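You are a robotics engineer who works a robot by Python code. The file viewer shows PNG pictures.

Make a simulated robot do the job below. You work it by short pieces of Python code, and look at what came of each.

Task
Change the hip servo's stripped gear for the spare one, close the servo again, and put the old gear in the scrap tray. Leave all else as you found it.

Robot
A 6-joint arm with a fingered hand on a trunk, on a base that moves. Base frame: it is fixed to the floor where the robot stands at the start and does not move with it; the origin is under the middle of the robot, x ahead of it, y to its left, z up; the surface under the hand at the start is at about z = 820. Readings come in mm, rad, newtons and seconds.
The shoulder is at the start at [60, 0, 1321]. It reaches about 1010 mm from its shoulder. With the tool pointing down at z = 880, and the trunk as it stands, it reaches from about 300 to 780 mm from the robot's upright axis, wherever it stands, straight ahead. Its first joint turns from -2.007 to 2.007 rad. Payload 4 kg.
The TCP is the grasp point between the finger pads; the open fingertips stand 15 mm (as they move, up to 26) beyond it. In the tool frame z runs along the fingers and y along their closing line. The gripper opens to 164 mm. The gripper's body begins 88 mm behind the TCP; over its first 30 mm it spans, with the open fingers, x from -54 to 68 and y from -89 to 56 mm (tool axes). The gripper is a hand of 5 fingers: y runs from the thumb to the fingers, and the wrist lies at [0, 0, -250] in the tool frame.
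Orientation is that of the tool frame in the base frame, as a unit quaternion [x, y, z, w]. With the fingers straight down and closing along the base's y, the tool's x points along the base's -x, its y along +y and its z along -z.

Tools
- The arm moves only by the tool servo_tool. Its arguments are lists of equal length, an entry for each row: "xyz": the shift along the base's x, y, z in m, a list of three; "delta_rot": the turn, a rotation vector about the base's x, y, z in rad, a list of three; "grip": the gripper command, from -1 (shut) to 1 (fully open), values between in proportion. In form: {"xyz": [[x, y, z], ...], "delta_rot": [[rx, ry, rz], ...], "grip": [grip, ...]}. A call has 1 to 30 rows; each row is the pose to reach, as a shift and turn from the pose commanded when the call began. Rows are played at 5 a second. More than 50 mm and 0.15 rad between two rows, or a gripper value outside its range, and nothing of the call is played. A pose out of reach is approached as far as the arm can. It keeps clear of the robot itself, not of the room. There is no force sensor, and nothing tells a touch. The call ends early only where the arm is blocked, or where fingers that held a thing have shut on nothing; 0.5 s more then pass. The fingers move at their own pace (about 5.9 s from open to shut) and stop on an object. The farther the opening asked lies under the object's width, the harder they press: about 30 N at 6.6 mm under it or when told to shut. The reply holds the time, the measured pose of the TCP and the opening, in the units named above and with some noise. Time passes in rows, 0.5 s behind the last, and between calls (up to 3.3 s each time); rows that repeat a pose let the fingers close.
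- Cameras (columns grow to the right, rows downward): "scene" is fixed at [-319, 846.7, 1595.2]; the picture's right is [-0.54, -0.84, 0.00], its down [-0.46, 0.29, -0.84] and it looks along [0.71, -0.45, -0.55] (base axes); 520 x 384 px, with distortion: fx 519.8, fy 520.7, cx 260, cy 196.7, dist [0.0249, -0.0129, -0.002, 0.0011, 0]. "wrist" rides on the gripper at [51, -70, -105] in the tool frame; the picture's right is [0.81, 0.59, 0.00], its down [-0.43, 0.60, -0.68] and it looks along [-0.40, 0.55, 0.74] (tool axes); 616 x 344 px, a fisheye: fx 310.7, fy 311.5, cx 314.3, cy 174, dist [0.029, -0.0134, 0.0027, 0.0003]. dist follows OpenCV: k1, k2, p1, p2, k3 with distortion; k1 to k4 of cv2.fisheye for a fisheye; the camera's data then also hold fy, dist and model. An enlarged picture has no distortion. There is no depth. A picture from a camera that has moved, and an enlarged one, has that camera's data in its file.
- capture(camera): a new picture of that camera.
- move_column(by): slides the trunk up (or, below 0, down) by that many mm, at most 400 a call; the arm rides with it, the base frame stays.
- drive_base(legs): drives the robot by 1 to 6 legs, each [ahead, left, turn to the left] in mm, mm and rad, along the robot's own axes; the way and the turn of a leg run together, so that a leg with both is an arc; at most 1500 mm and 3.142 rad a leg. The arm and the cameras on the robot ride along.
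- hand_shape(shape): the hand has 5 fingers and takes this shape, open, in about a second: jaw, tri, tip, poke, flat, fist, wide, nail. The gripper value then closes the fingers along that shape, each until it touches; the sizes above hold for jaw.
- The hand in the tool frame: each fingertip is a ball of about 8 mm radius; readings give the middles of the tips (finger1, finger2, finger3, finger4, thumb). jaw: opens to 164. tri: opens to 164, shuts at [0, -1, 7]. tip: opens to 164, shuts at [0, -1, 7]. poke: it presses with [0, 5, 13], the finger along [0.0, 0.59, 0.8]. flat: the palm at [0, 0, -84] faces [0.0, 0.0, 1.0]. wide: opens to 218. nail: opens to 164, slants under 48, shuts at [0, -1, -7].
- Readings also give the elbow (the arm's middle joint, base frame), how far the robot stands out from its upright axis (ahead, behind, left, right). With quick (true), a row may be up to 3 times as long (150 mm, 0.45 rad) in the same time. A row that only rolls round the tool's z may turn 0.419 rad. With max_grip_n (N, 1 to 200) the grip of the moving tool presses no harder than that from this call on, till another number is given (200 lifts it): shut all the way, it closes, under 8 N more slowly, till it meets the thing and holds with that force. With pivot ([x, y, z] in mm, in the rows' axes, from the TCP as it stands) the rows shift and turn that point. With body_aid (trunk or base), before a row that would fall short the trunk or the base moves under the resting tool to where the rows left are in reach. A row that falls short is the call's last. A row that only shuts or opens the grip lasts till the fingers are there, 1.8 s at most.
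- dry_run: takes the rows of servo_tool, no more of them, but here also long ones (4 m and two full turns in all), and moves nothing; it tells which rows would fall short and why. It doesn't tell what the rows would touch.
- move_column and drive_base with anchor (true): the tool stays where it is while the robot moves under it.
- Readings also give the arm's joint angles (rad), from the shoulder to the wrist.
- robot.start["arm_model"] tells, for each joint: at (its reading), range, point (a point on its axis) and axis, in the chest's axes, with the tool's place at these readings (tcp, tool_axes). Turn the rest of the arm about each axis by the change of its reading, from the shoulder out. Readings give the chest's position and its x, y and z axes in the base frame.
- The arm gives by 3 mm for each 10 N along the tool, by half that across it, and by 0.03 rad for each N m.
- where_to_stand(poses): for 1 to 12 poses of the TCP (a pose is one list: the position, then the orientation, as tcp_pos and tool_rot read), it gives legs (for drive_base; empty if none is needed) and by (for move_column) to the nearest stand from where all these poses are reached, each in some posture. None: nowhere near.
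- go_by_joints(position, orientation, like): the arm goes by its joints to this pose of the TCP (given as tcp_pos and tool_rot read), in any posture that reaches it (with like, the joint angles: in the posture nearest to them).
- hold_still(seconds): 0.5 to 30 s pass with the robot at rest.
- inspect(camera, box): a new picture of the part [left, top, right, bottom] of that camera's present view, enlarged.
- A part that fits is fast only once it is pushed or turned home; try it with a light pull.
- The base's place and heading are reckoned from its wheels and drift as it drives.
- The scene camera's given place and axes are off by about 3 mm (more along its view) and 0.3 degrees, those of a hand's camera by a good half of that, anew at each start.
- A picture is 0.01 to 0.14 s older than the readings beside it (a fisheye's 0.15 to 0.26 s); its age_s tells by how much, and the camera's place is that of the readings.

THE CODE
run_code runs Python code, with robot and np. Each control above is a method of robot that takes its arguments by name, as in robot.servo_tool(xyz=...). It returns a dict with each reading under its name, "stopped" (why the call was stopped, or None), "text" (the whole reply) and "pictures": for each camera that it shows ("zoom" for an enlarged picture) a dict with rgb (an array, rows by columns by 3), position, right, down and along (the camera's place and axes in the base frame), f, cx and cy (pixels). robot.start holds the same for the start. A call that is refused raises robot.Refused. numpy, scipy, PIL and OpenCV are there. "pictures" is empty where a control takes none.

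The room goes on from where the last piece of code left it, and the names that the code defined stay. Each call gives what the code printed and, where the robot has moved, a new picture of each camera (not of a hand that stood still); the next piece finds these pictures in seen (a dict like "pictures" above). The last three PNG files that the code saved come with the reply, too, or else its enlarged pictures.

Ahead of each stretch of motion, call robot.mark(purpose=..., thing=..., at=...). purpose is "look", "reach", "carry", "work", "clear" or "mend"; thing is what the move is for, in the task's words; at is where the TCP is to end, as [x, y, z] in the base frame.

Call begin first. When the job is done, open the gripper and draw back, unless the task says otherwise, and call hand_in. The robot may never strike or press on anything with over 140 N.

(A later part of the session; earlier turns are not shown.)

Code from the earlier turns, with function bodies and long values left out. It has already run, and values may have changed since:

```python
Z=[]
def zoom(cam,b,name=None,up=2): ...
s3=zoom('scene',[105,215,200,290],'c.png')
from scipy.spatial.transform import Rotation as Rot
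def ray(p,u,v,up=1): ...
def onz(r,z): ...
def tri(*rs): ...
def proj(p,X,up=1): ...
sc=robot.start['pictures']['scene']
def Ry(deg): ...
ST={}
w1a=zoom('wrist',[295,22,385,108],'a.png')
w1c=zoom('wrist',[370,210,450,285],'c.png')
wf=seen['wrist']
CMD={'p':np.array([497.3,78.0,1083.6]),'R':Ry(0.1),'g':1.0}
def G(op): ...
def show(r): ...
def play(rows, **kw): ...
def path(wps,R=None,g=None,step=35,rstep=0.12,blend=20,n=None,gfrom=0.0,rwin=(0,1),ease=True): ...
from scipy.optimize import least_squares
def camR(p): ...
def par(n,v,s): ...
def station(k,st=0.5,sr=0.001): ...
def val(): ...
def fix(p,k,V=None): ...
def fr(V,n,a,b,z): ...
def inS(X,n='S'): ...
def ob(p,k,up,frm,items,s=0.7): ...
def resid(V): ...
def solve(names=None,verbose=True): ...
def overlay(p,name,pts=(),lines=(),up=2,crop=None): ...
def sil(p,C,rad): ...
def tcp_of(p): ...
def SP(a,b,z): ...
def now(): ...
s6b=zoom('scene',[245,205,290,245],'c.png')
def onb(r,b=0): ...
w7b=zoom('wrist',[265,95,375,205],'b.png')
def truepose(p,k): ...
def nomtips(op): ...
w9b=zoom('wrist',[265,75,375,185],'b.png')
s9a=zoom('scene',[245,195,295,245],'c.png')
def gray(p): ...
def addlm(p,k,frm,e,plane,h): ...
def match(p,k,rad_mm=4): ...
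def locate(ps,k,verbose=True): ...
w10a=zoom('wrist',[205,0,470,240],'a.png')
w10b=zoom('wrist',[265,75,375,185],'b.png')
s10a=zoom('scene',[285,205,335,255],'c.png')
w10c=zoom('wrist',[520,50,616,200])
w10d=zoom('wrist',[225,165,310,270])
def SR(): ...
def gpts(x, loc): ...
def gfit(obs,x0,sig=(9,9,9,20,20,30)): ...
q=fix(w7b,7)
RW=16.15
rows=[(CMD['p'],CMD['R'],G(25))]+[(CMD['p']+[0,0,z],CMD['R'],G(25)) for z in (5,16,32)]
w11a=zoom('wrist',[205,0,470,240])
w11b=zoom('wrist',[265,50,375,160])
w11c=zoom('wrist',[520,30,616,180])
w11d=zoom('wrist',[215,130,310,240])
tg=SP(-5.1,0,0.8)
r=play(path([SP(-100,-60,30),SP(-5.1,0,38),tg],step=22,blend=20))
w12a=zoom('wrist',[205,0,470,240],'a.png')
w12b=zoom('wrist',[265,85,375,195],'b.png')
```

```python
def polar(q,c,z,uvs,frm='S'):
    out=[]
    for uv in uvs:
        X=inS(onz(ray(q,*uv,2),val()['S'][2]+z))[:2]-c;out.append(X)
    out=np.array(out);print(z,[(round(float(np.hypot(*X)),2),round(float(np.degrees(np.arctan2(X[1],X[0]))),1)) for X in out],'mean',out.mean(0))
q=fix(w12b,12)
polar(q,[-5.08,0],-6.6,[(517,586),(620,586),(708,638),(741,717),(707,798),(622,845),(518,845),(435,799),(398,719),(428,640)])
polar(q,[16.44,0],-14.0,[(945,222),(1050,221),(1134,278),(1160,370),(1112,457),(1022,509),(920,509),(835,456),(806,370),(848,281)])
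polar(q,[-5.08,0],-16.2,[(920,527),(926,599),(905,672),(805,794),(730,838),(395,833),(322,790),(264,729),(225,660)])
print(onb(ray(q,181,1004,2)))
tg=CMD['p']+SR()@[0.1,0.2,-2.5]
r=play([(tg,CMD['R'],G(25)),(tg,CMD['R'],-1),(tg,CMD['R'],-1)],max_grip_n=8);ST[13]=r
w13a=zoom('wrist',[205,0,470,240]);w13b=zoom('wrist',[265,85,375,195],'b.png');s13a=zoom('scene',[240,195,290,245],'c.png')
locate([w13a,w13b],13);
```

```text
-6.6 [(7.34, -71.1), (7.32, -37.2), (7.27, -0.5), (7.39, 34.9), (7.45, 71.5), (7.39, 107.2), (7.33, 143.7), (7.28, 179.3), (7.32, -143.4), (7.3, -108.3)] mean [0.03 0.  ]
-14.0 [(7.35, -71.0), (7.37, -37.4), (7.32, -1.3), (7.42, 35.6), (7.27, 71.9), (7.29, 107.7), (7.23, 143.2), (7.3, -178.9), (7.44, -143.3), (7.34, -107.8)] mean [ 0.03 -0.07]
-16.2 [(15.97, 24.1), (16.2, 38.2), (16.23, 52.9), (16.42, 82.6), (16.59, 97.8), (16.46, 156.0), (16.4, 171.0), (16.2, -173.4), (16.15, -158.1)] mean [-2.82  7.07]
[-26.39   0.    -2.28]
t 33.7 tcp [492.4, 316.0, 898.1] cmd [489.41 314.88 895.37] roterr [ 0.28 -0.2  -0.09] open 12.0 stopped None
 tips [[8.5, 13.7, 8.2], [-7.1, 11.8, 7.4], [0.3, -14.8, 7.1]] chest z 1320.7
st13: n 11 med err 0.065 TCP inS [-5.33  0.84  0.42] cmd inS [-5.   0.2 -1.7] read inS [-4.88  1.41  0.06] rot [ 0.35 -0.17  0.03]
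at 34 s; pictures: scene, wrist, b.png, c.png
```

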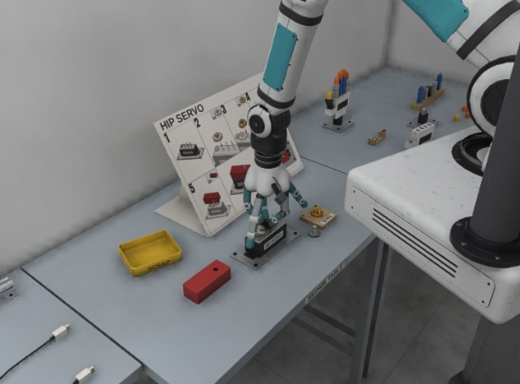

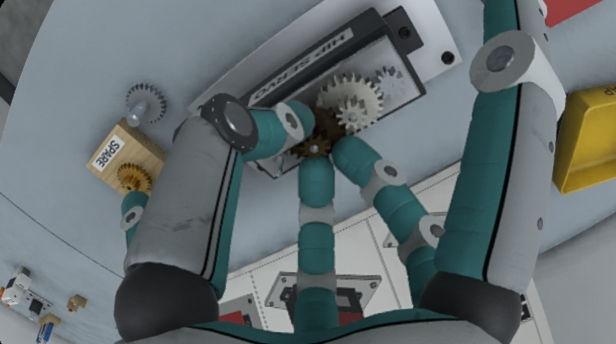

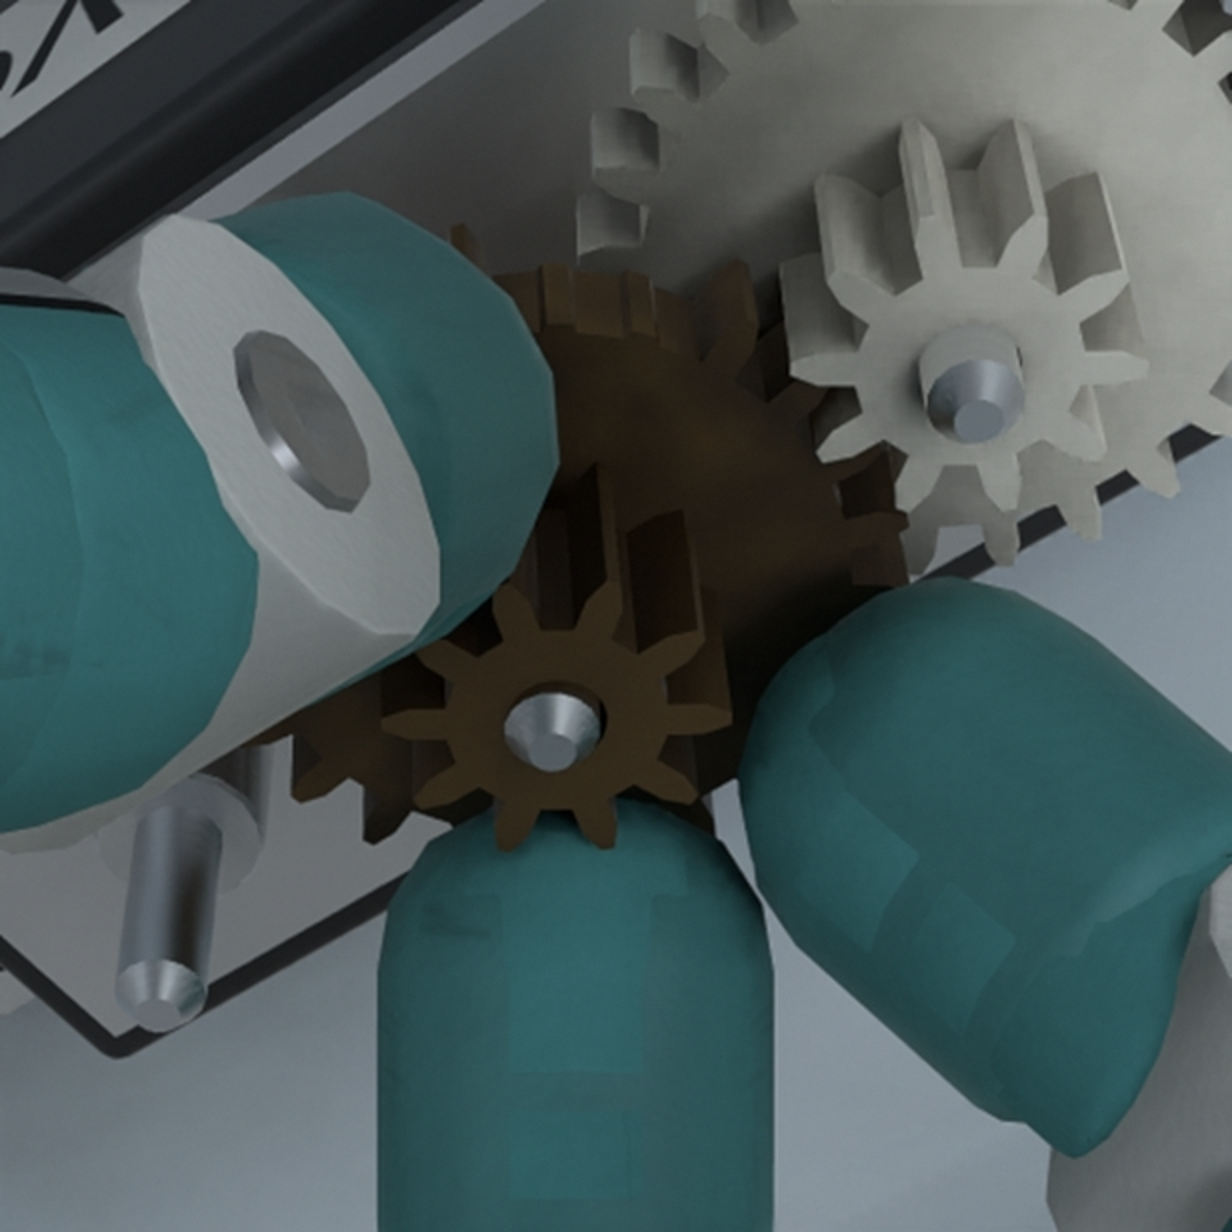

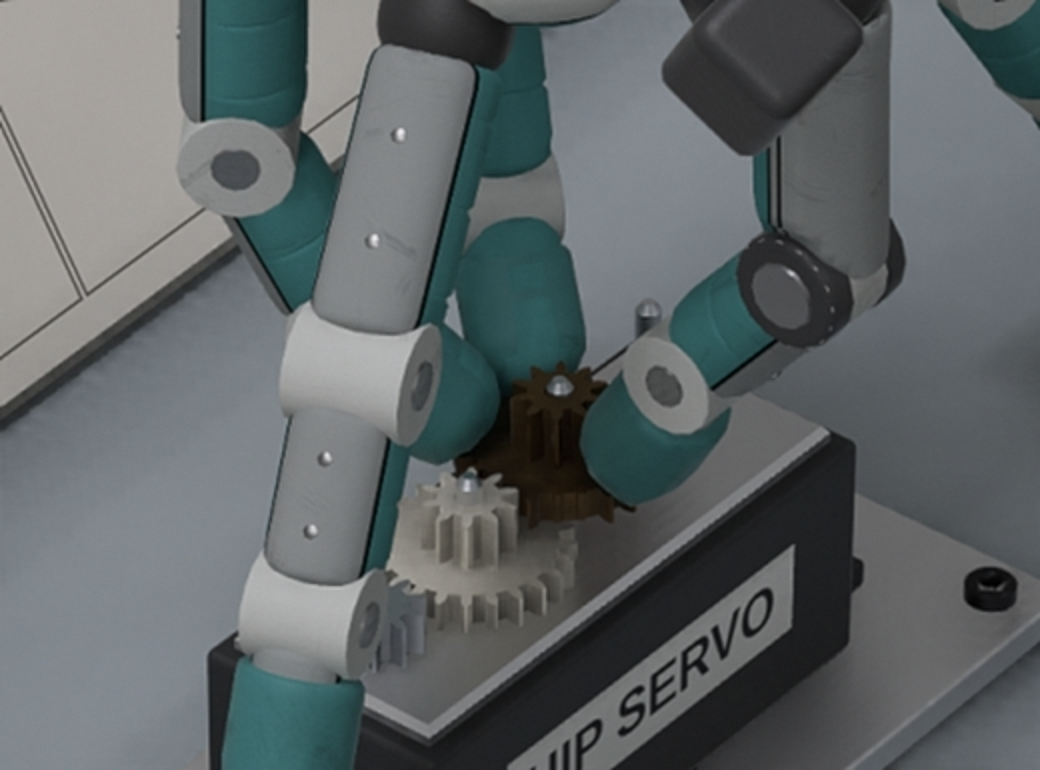

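```python
p0=CMD['p'].copy()
robot.mark(purpose='work',thing='stripped gear',at=(p0+[0,0,7]).tolist())
r=play([(p0+[0,0,z],CMD['R'],CMD['g']) for z in (1,1.8,2.4,3,4.5,7)]);ST[14]=r
w14a=zoom('wrist',[205,0,470,240]);w14b=zoom('wrist',[265,85,375,195],'b.png');s14a=zoom('scene',[240,195,290,245],'c.png')
locate([w14a,w14b],14);
```

```text
t 35.3 tcp [491.6, 317.1, 903.2] cmd [489.41 314.88 902.37] roterr [ 0.21 -0.29 -0.09] open 11.4 stopped None
 tips [[8.5, 13.7, 8.2], [-7.6, 13.2, 7.3], [0.3, -14.8, 7.1]] chest z 1320.7
st14: n 10 med err 0.064 TCP inS [-5.15  0.12  4.4 ] cmd inS [-5.   0.2  5.3] read inS [-4.69  0.34  5.97] rot [ 0.26 -0.18  0.03]
at 35 s; pictures: scene, wrist, b.png, c.png
```

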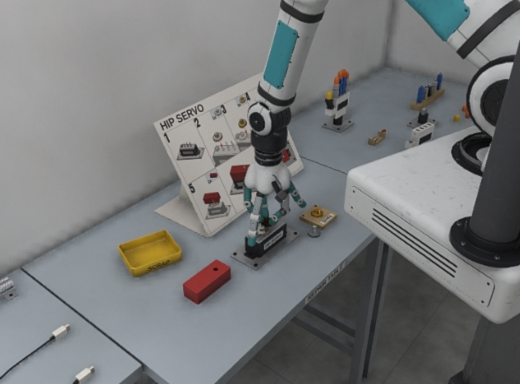

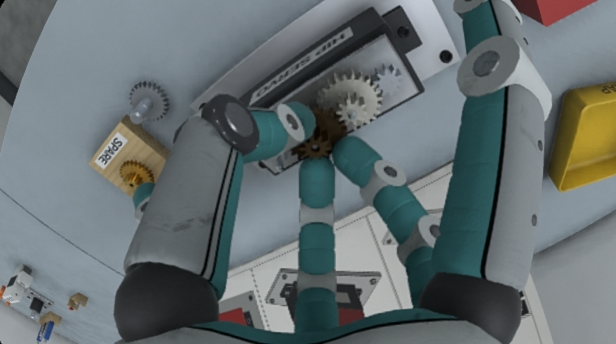

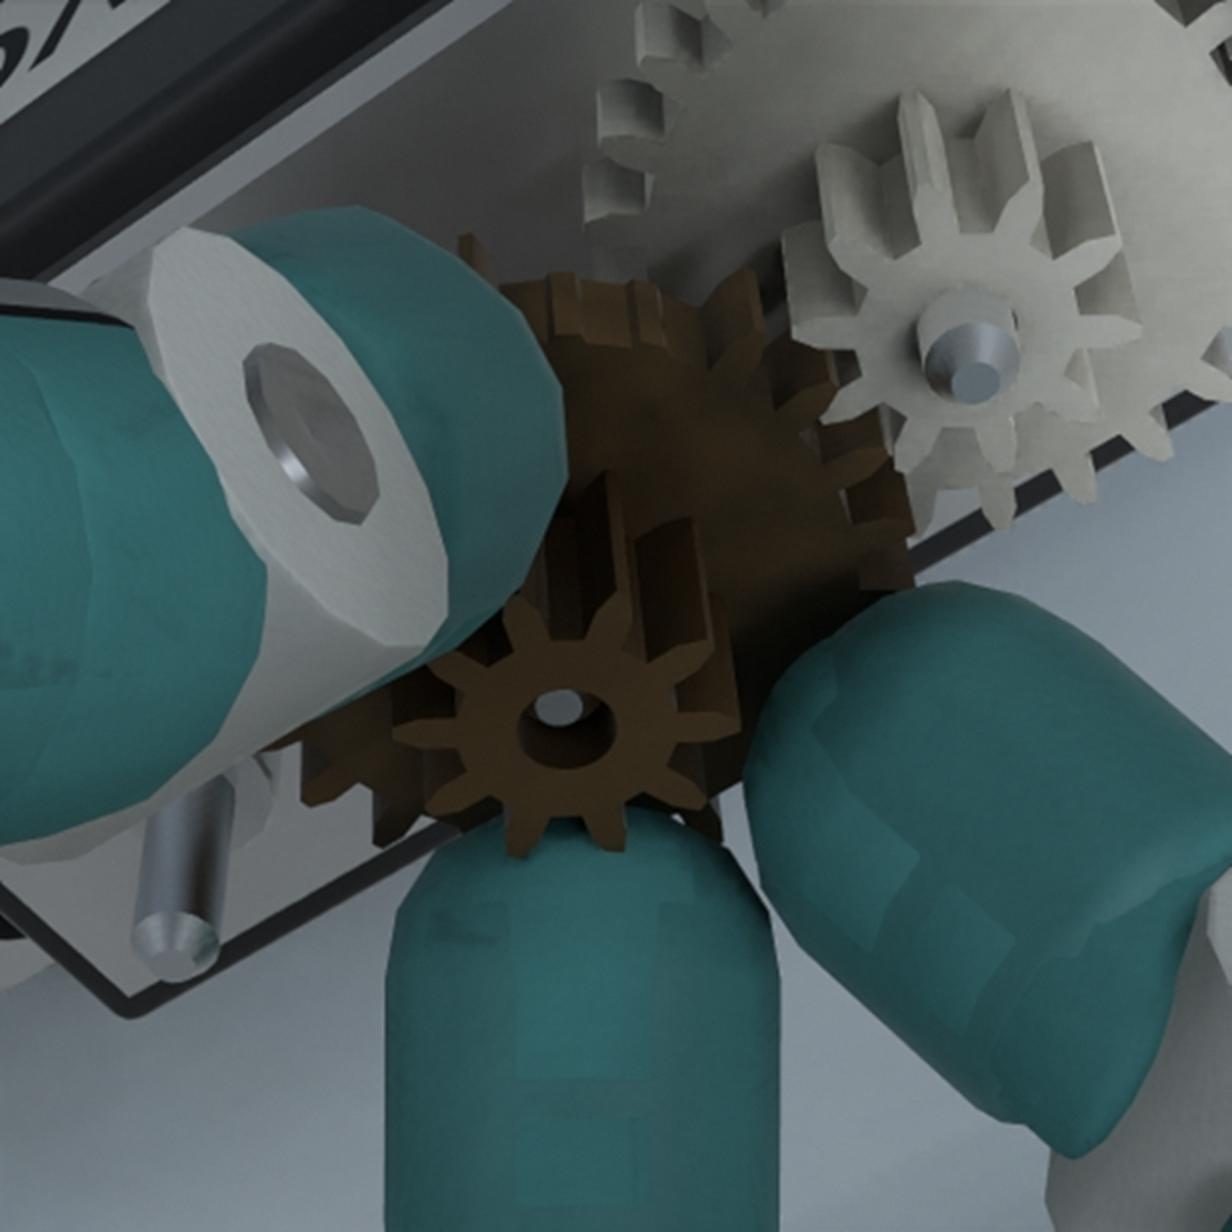

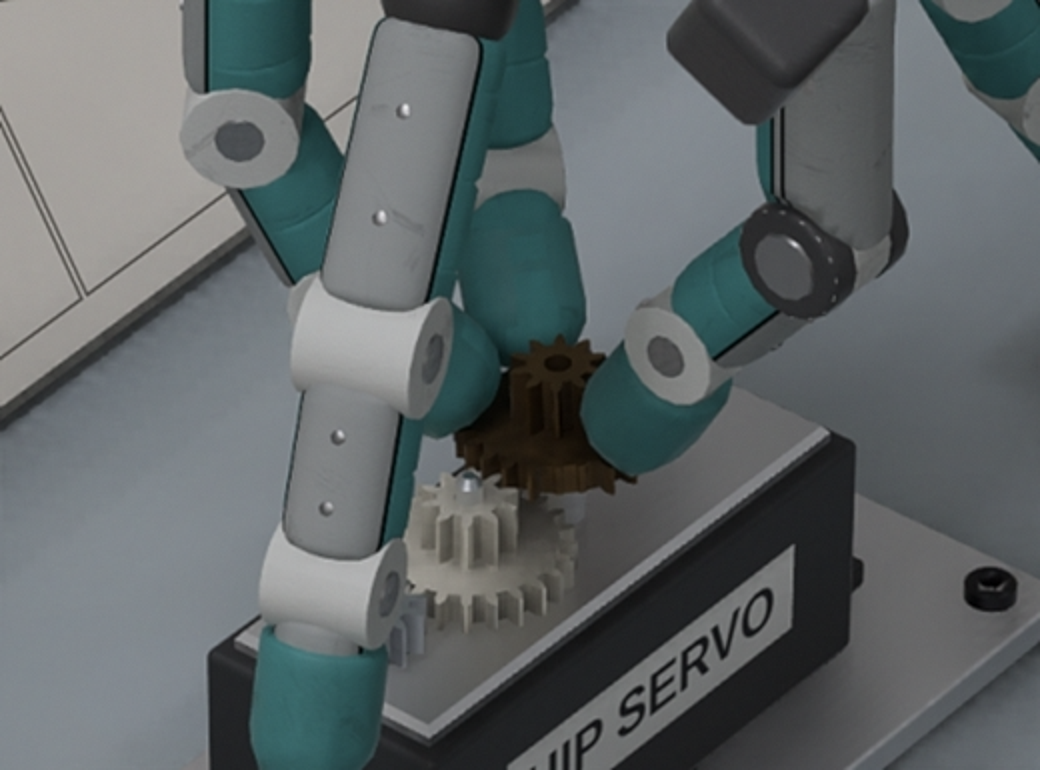

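```python
p0=CMD['p'].copy()
robot.mark(purpose='work',thing='stripped gear',at=(p0+[0,0,25]).tolist())
r=play([(p0+[0,0,z],CMD['R'],CMD['g']) for z in (3,7,11,15,20,25)]);ST[15]=r;print(r['fingertips'])
w15a=zoom('wrist',[205,0,470,240],'a.png');w15b=zoom('wrist',[265,75,375,185],'b.png');s15a=zoom('scene',[240,195,290,245],'c.png')
locate([w15a,w15b],15)
w15c=zoom('wrist',[530,40,616,180])
qs=fix(s3,'s')
X1=tri(ray(qs,817,370,2),ray(fix(w1c,1),815,388,2));print(X1);zt=X1[0][2]
TR=[onz(ray(qs,*a,2),zt) for a in [(158,306),(654,142),(832,378),(310,562)]];print(TR,[inS(t) for t in TR])
print('card',[inS(onz(ray(fix(Z[0],'s'),*a),820)) for a in [(213,380),(424,227),(91,321)]],inS(tri(ray(fix(sc,'s'),263,72),ray(fix(wf,1),75,303))[0]))
```

```text
t 36.8 tcp [491.8, 314.9, 927.4] cmd [489.41 314.88 927.37] roterr [ 0.12 -0.23 -0.09] open 11.4 stopped None
 tips [[8.5, 13.7, 8.2], [-7.8, 12.1, 7.6], [0.3, -14.8, 7.1]] chest z 1320.7
[[91.2, -28.9, 4.4], [8.5, 13.7, 8.2], [-7.8, 12.1, 7.6], [-95.3, -31.4, 3.5], [0.3, -14.8, 7.1]]
st15: n 11 med err 0.027 TCP inS [-5.32 -0.18 30.48] cmd inS [-5.   0.2 30.3] read inS [-5.75  0.48 30.59] rot [ 0.26 -0.18  0.04]
(array([543.21, 510.32, 847.39]), [0.24, 0.24])
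[array([642.19, 624.41, 847.39]), array([640.03, 506.48, 847.39]), array([539.3 , 508.74, 847.39]), array([542.15, 626.86, 847.39])] [array([239.31, 244.06, -49.68]), array([128.28, 204.24, -49.68]), array([162.68, 109.54, -49.68]), array([273.67, 150.07, -49.68])]
card [array([ 63.75, 125.73, -77.07]), array([-357.61,  139.02,  -77.07]), array([ 71.7 , 315.88, -77.07])] [-345.65  287.6   185.65]
at 37 s; pictures: scene, wrist, a.png, b.png, c.png
```

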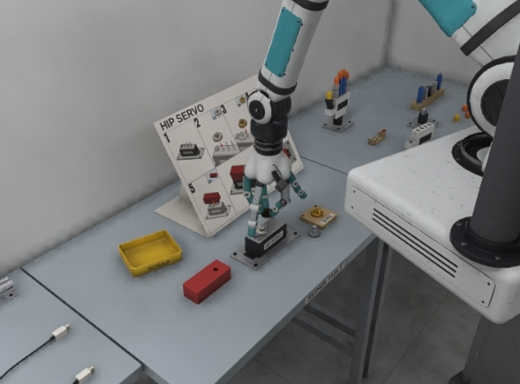

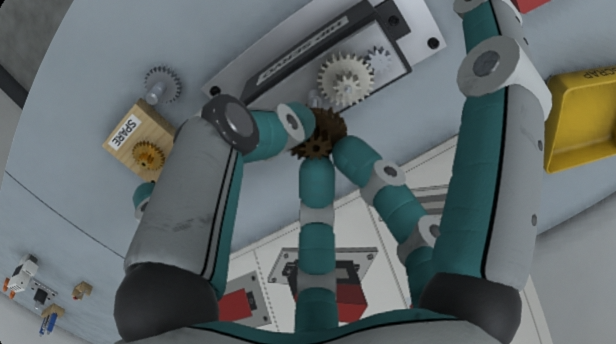

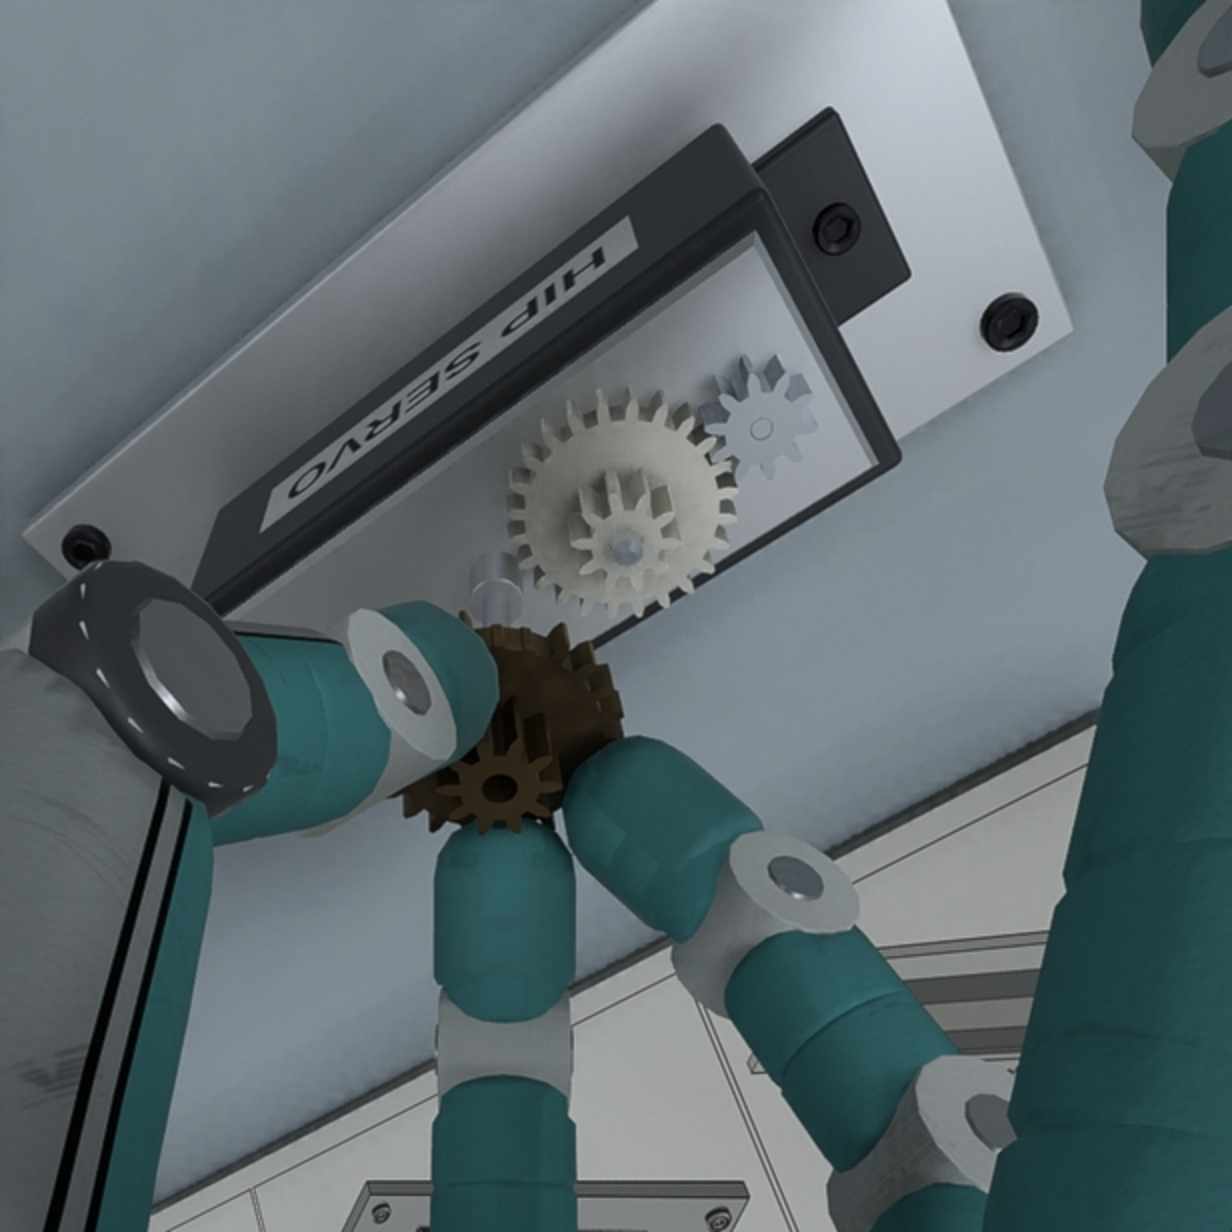

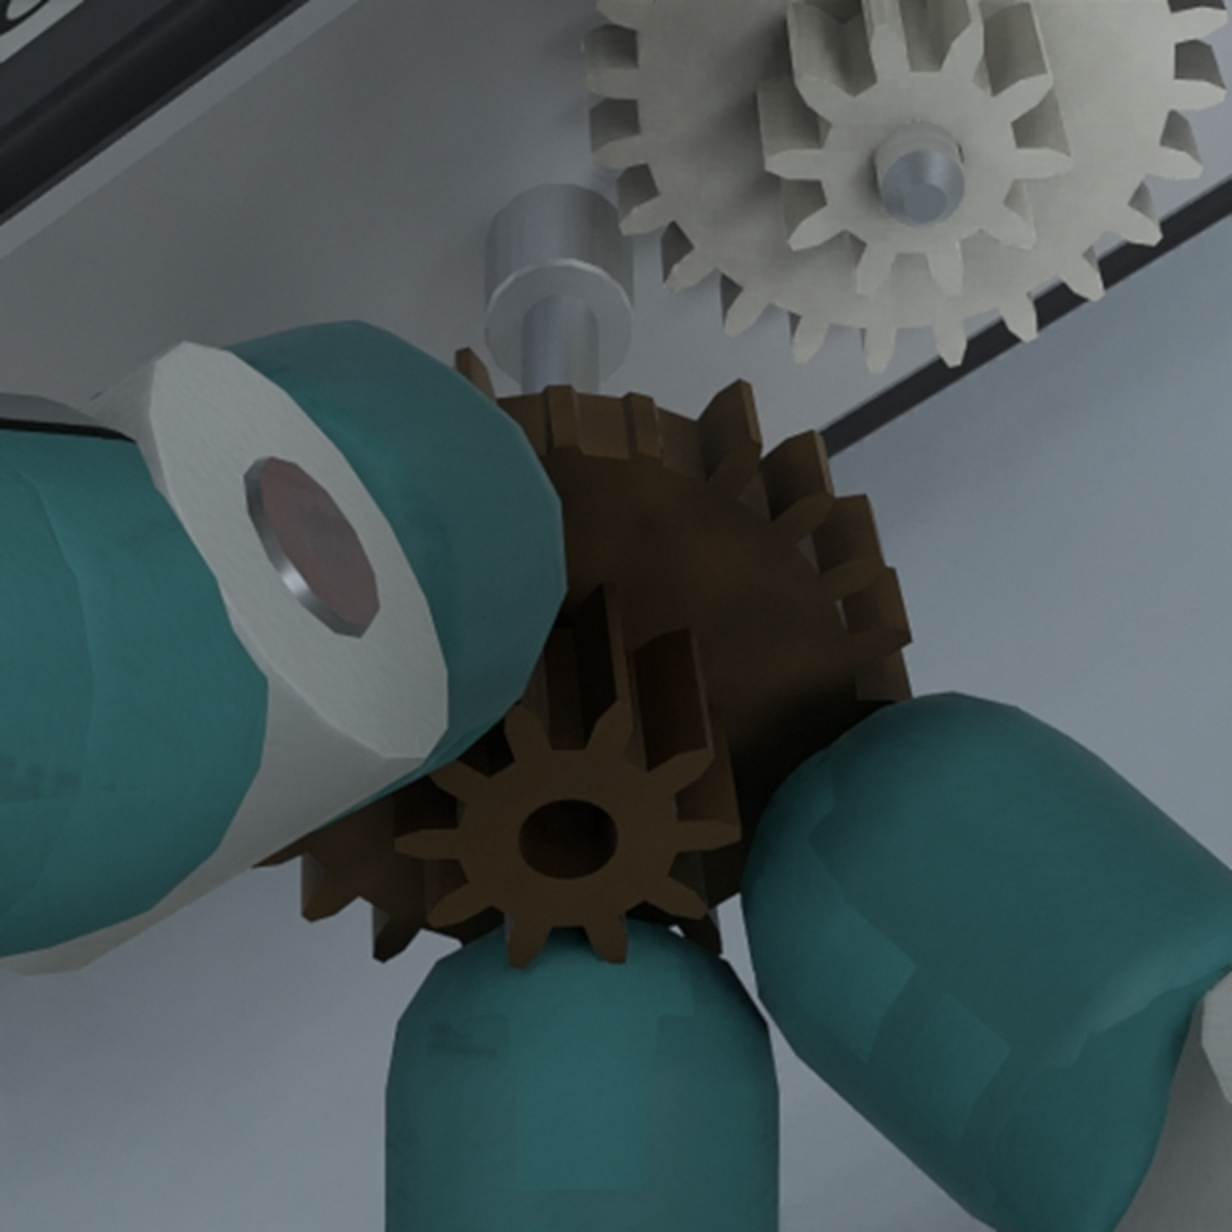

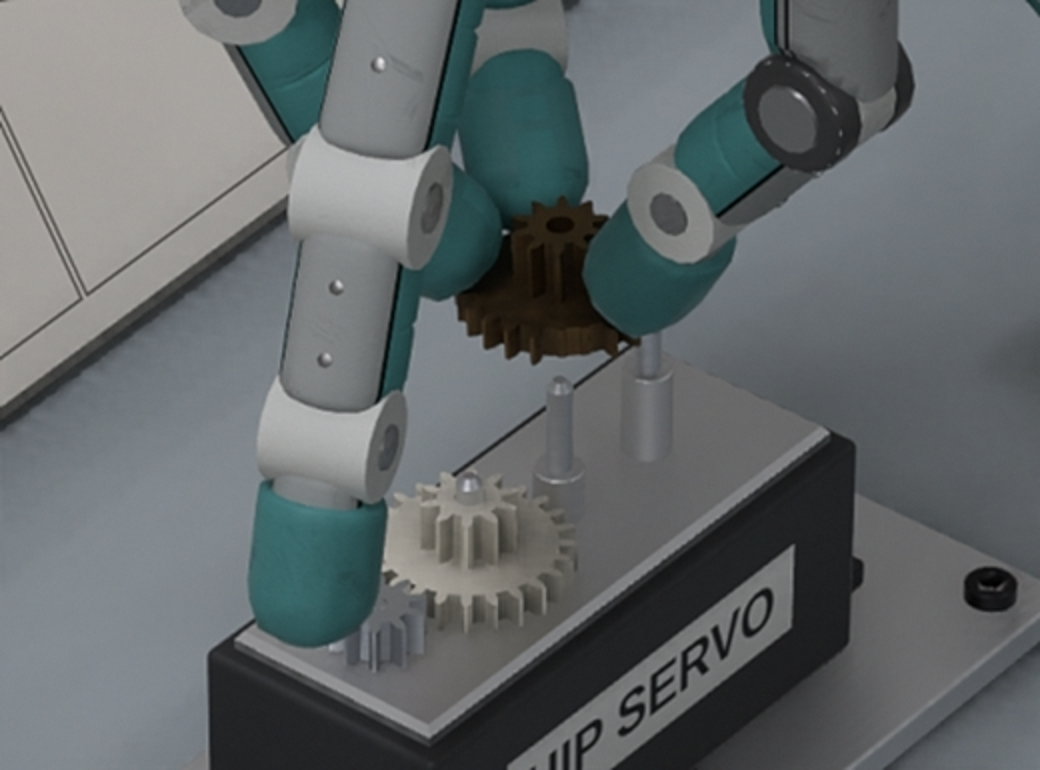

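```python
tp=np.array([589,570,841.8])
robot.mark(purpose='carry',thing='stripped gear',at=tp.tolist())
rows=path([np.array([585,564,925]),tp+[0,0,5]],step=32,blend=40)
rows+=[(tp+[0,0,1.5],CMD['R'],CMD['g']),(tp,CMD['R'],CMD['g'])]
r=play(rows);ST[16]=r;now()
w16a=zoom('wrist',[205,0,470,240],'a.png');s16a=zoom('scene',[110,215,200,295],'c.png');s16b=zoom('scene',[295,198,345,243],'b.png')
```

```text
t 40.2 tcp [589.8, 571.1, 844.5] cmd [589.  570.  841.8] roterr [ 0.12 -0.23 -0.09] open 11.5 stopped None
 tips [[8.5, 13.7, 8.2], [-9.3, 12.2, 6.9], [0.3, -14.8, 7.1]] chest z 1321.8
T [588.74 571.12 843.96] inS [205.94 176.35 -53.11] cmd-T [ 0.26 -1.12 -2.16] rot vs level [ 0.11 -0.28 -0.02]
at 40 s; pictures: scene, wrist, a.png, c.png, b.png
```

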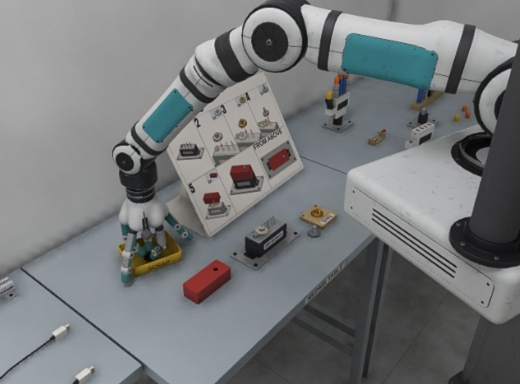

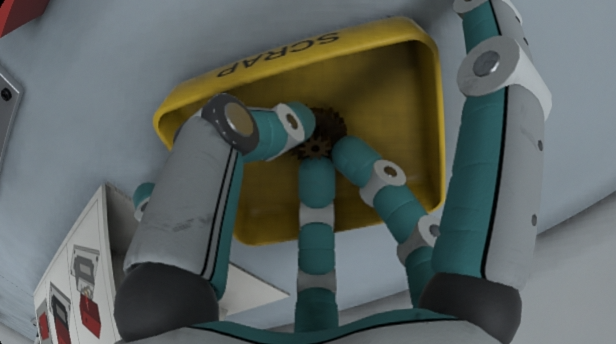

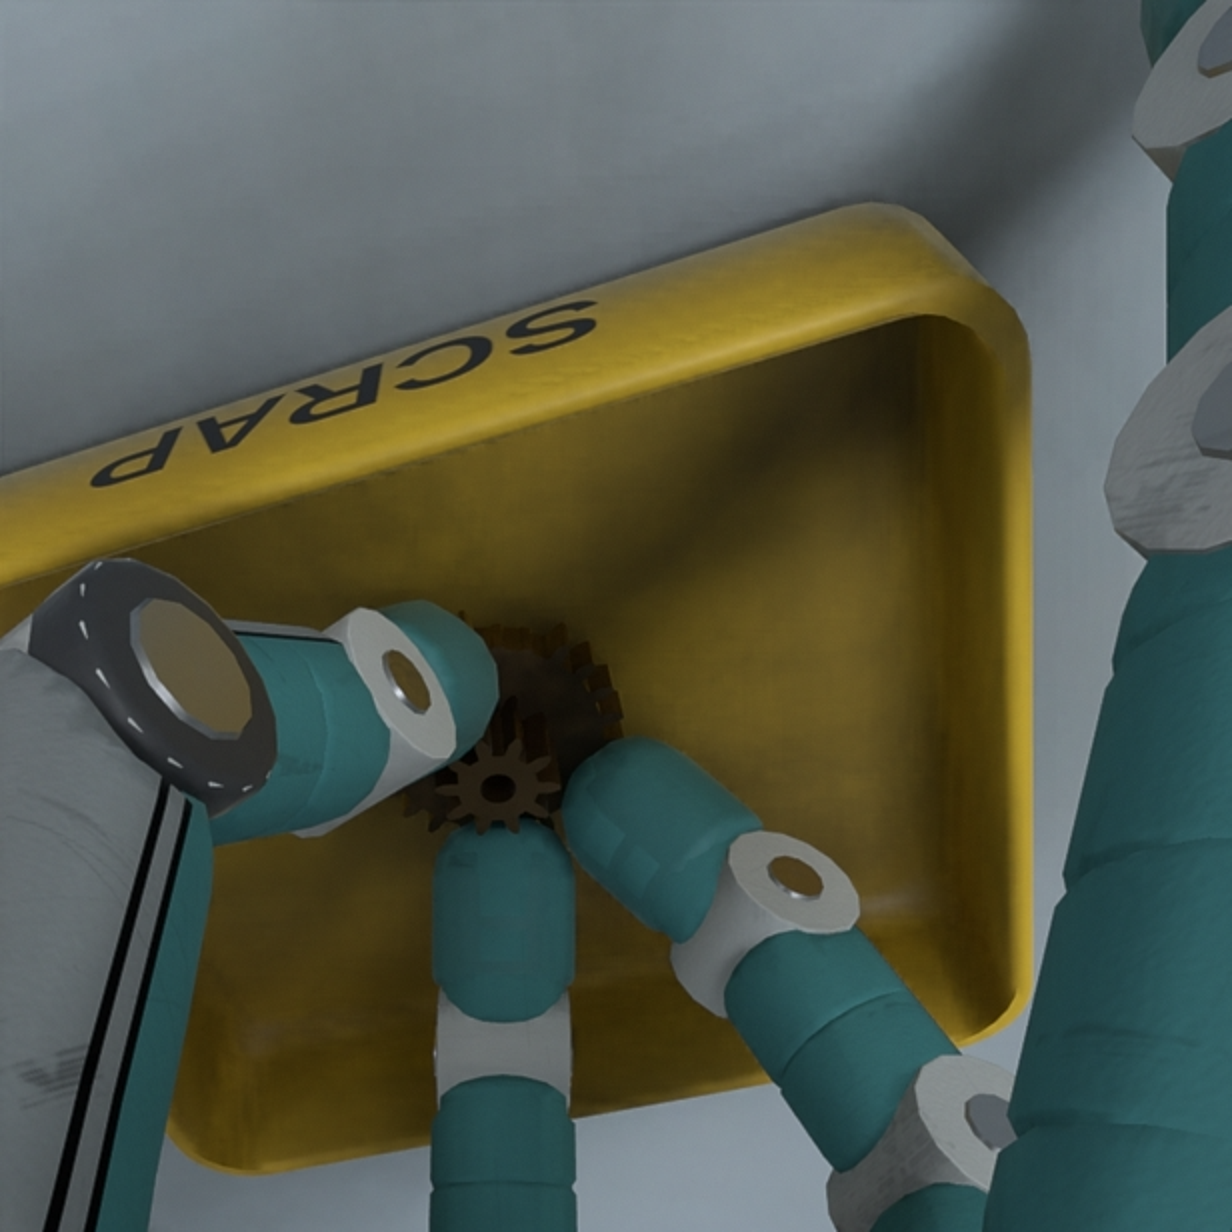

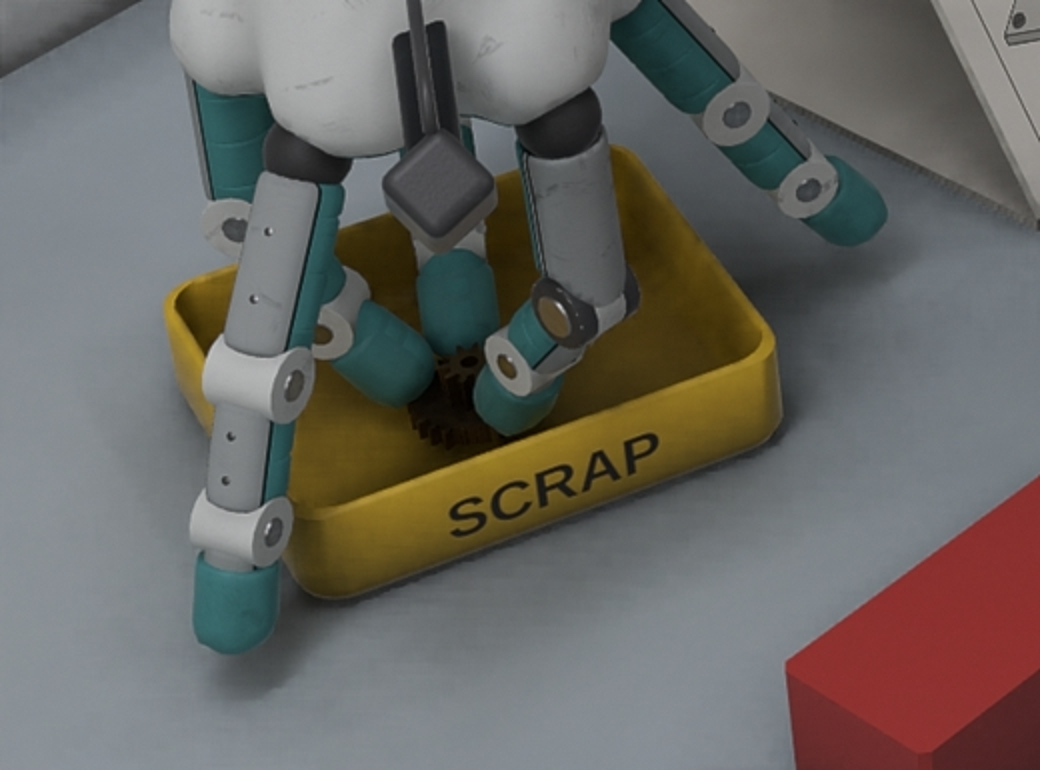

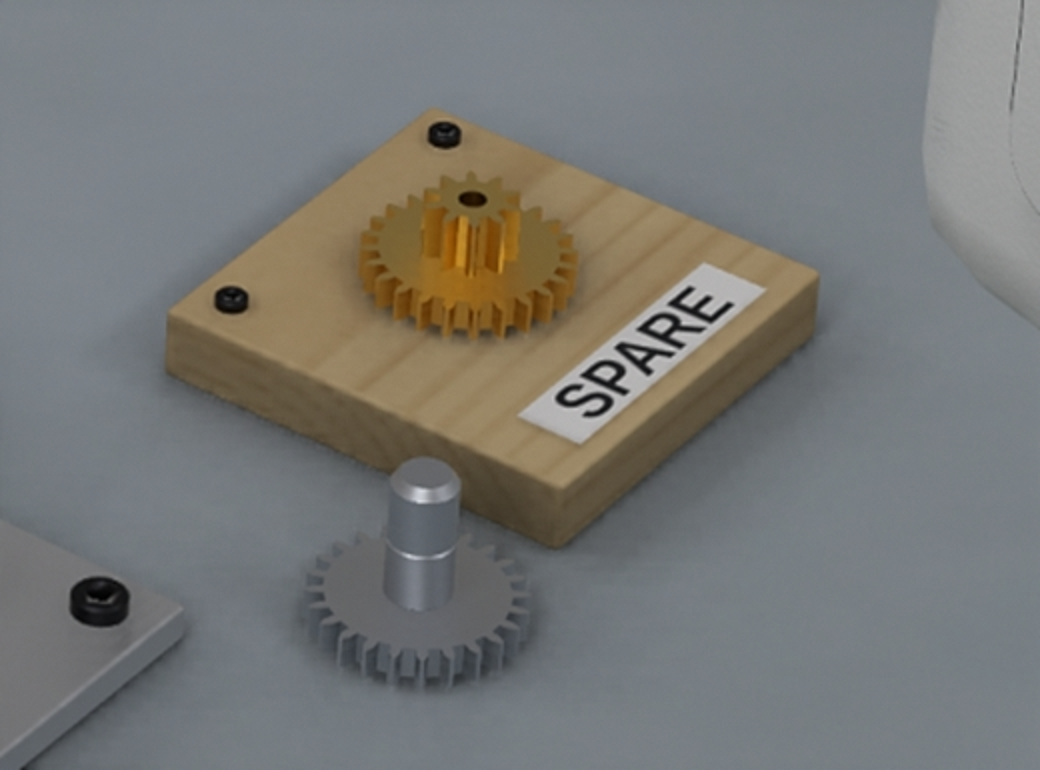

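```python
V=val();SPARE=inS(fr(V,'B',V['Ba'],V['Bb'],0));print(SPARE)
q=fix(w1a,1)
polar(q,SPARE[:2],SPARE[2]+14.4,[(546,748),(592,747),(632,774),(503,777),(487,822)])
polar(q,SPARE[:2],SPARE[2]+5,[(563,612),(651,631),(711,692),(730,772),(703,852),(642,912),(558,936),(476,917),(414,862),(393,784),(416,703),(477,639)])
print(inS(onz(ray(fix(w10d,10),292,437),V['S'][2]+SPARE[2]+14.4)), inS(onz(ray(fix(s16b,'s'),473,199,2),V['S'][2]+SPARE[2]+14.4)))
print('output gear',inS(onz(ray(fix(s16b,'s'),426,473,2),V['S'][2]-78.1+25.9)))
overlay(fix(w11b,11),'a.png',pts=gpts([-108.3,-62.4,-78.1,0,0,-50.1],[(RW,15*i,5) for i in range(24)]+[(0,0,25.9)]))
```

```text
[-170.15  -30.    -66.33]
-51.93294856965938 [(7.3, -144.0), (7.28, -110.0), (7.3, -72.6), (7.45, 178.3), (7.53, 142.6)] mean [-3.93 -2.66]
-61.33294856965938 [(15.89, -127.8), (16.02, -96.9), (15.98, -66.5), (16.12, -36.9), (16.08, -7.0), (16.31, 22.7), (16.37, 52.9), (16.27, 82.7), (16.37, 112.7), (16.14, 142.0), (15.86, 171.7), (15.86, -158.1)] mean [0.09 0.18]
[-169.93  -30.13  -51.93] [-170.06  -29.83  -51.93]
output gear [-109.16  -62.54  -52.2 ]
at 40 s; pictures: a.png
```

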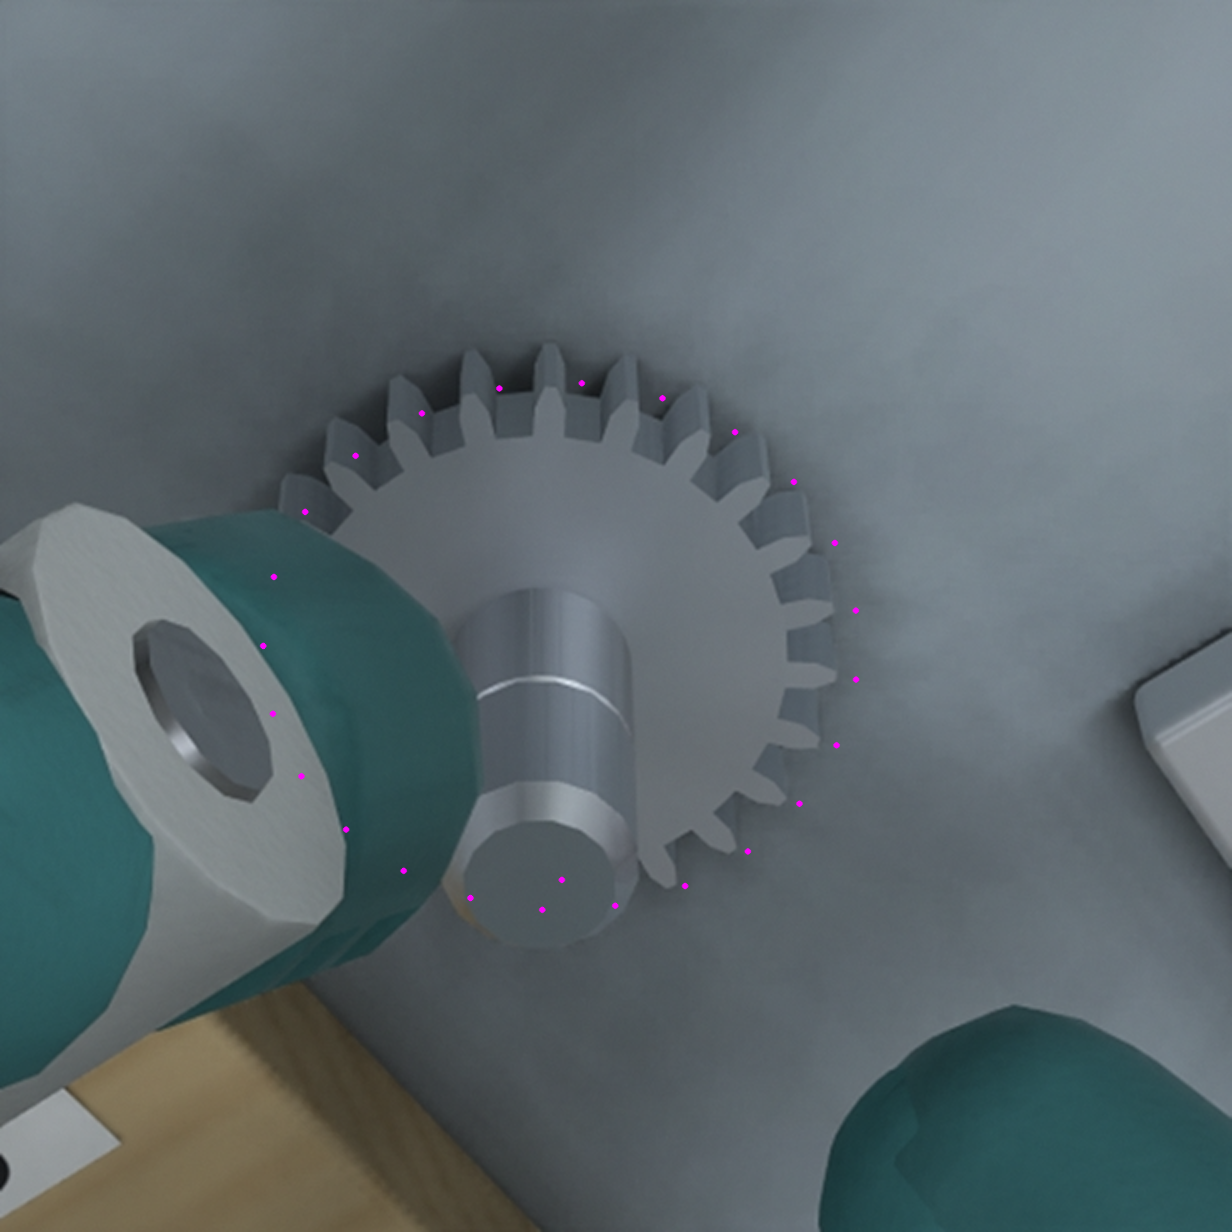

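```python
robot.mark(purpose='clear',thing='stripped gear',at=(CMD['p']+[0,0,36]).tolist())
rows=[(CMD['p'],CMD['R'],G(25))]+[(CMD['p']+[0,0,z],CMD['R'],G(25)) for z in (5,18,36)]
r=play(rows)
tg=SP(-169.6,-30,-44.6)
robot.mark(purpose='reach',thing='spare gear',at=tg.tolist())
rows=path([SP(195,165,32),SP(90,85,34),SP(-169.6,-30,30),tg+[0,0,5]],step=34,blend=24)
rows+=[(tg+[0,0,1.5],CMD['R'],CMD['g']),(tg,CMD['R'],CMD['g'])]
r=play(rows);ST[17]=r
w17a=zoom('wrist',[205,0,470,240],'a.png');w17b=zoom('wrist',[265,85,375,195],'b.png');s17a=zoom('scene',[293,188,343,238],'c.png');w17c=zoom('wrist',[520,20,616,170])
locate([w17a,w17b,w17c],17);
```

```text
t 41.9 tcp [590.8, 571.0, 878.4] cmd [589.  570.  877.8] roterr [ 0.12 -0.23 -0.09] open 25.0 stopped None
 tips [[12.6, 16.6, 5.9], [-12.2, 15.8, 6.7], [-0.3, -20.4, 7.3]] chest z 1321.6
t 46.5 tcp [515.7, 150.7, 852.2] cmd [513.5  149.28 852.47] roterr [ 0.09 -0.07 -0.09] open 25.0 stopped None
 tips [[12.6, 16.6, 5.9], [-11.8, 16.6, 6.7], [-0.3, -20.4, 7.3]] chest z 1321.8
st17: n 6 med err 0.087 TCP inS [-170.18  -29.96  -42.14] cmd inS [-169.6  -30.   -44.6] read inS [-170.23  -31.57  -44.45] rot [ 0.09 -0.14 -0.02]
at 47 s; pictures: scene, wrist, a.png, b.png, c.png
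```

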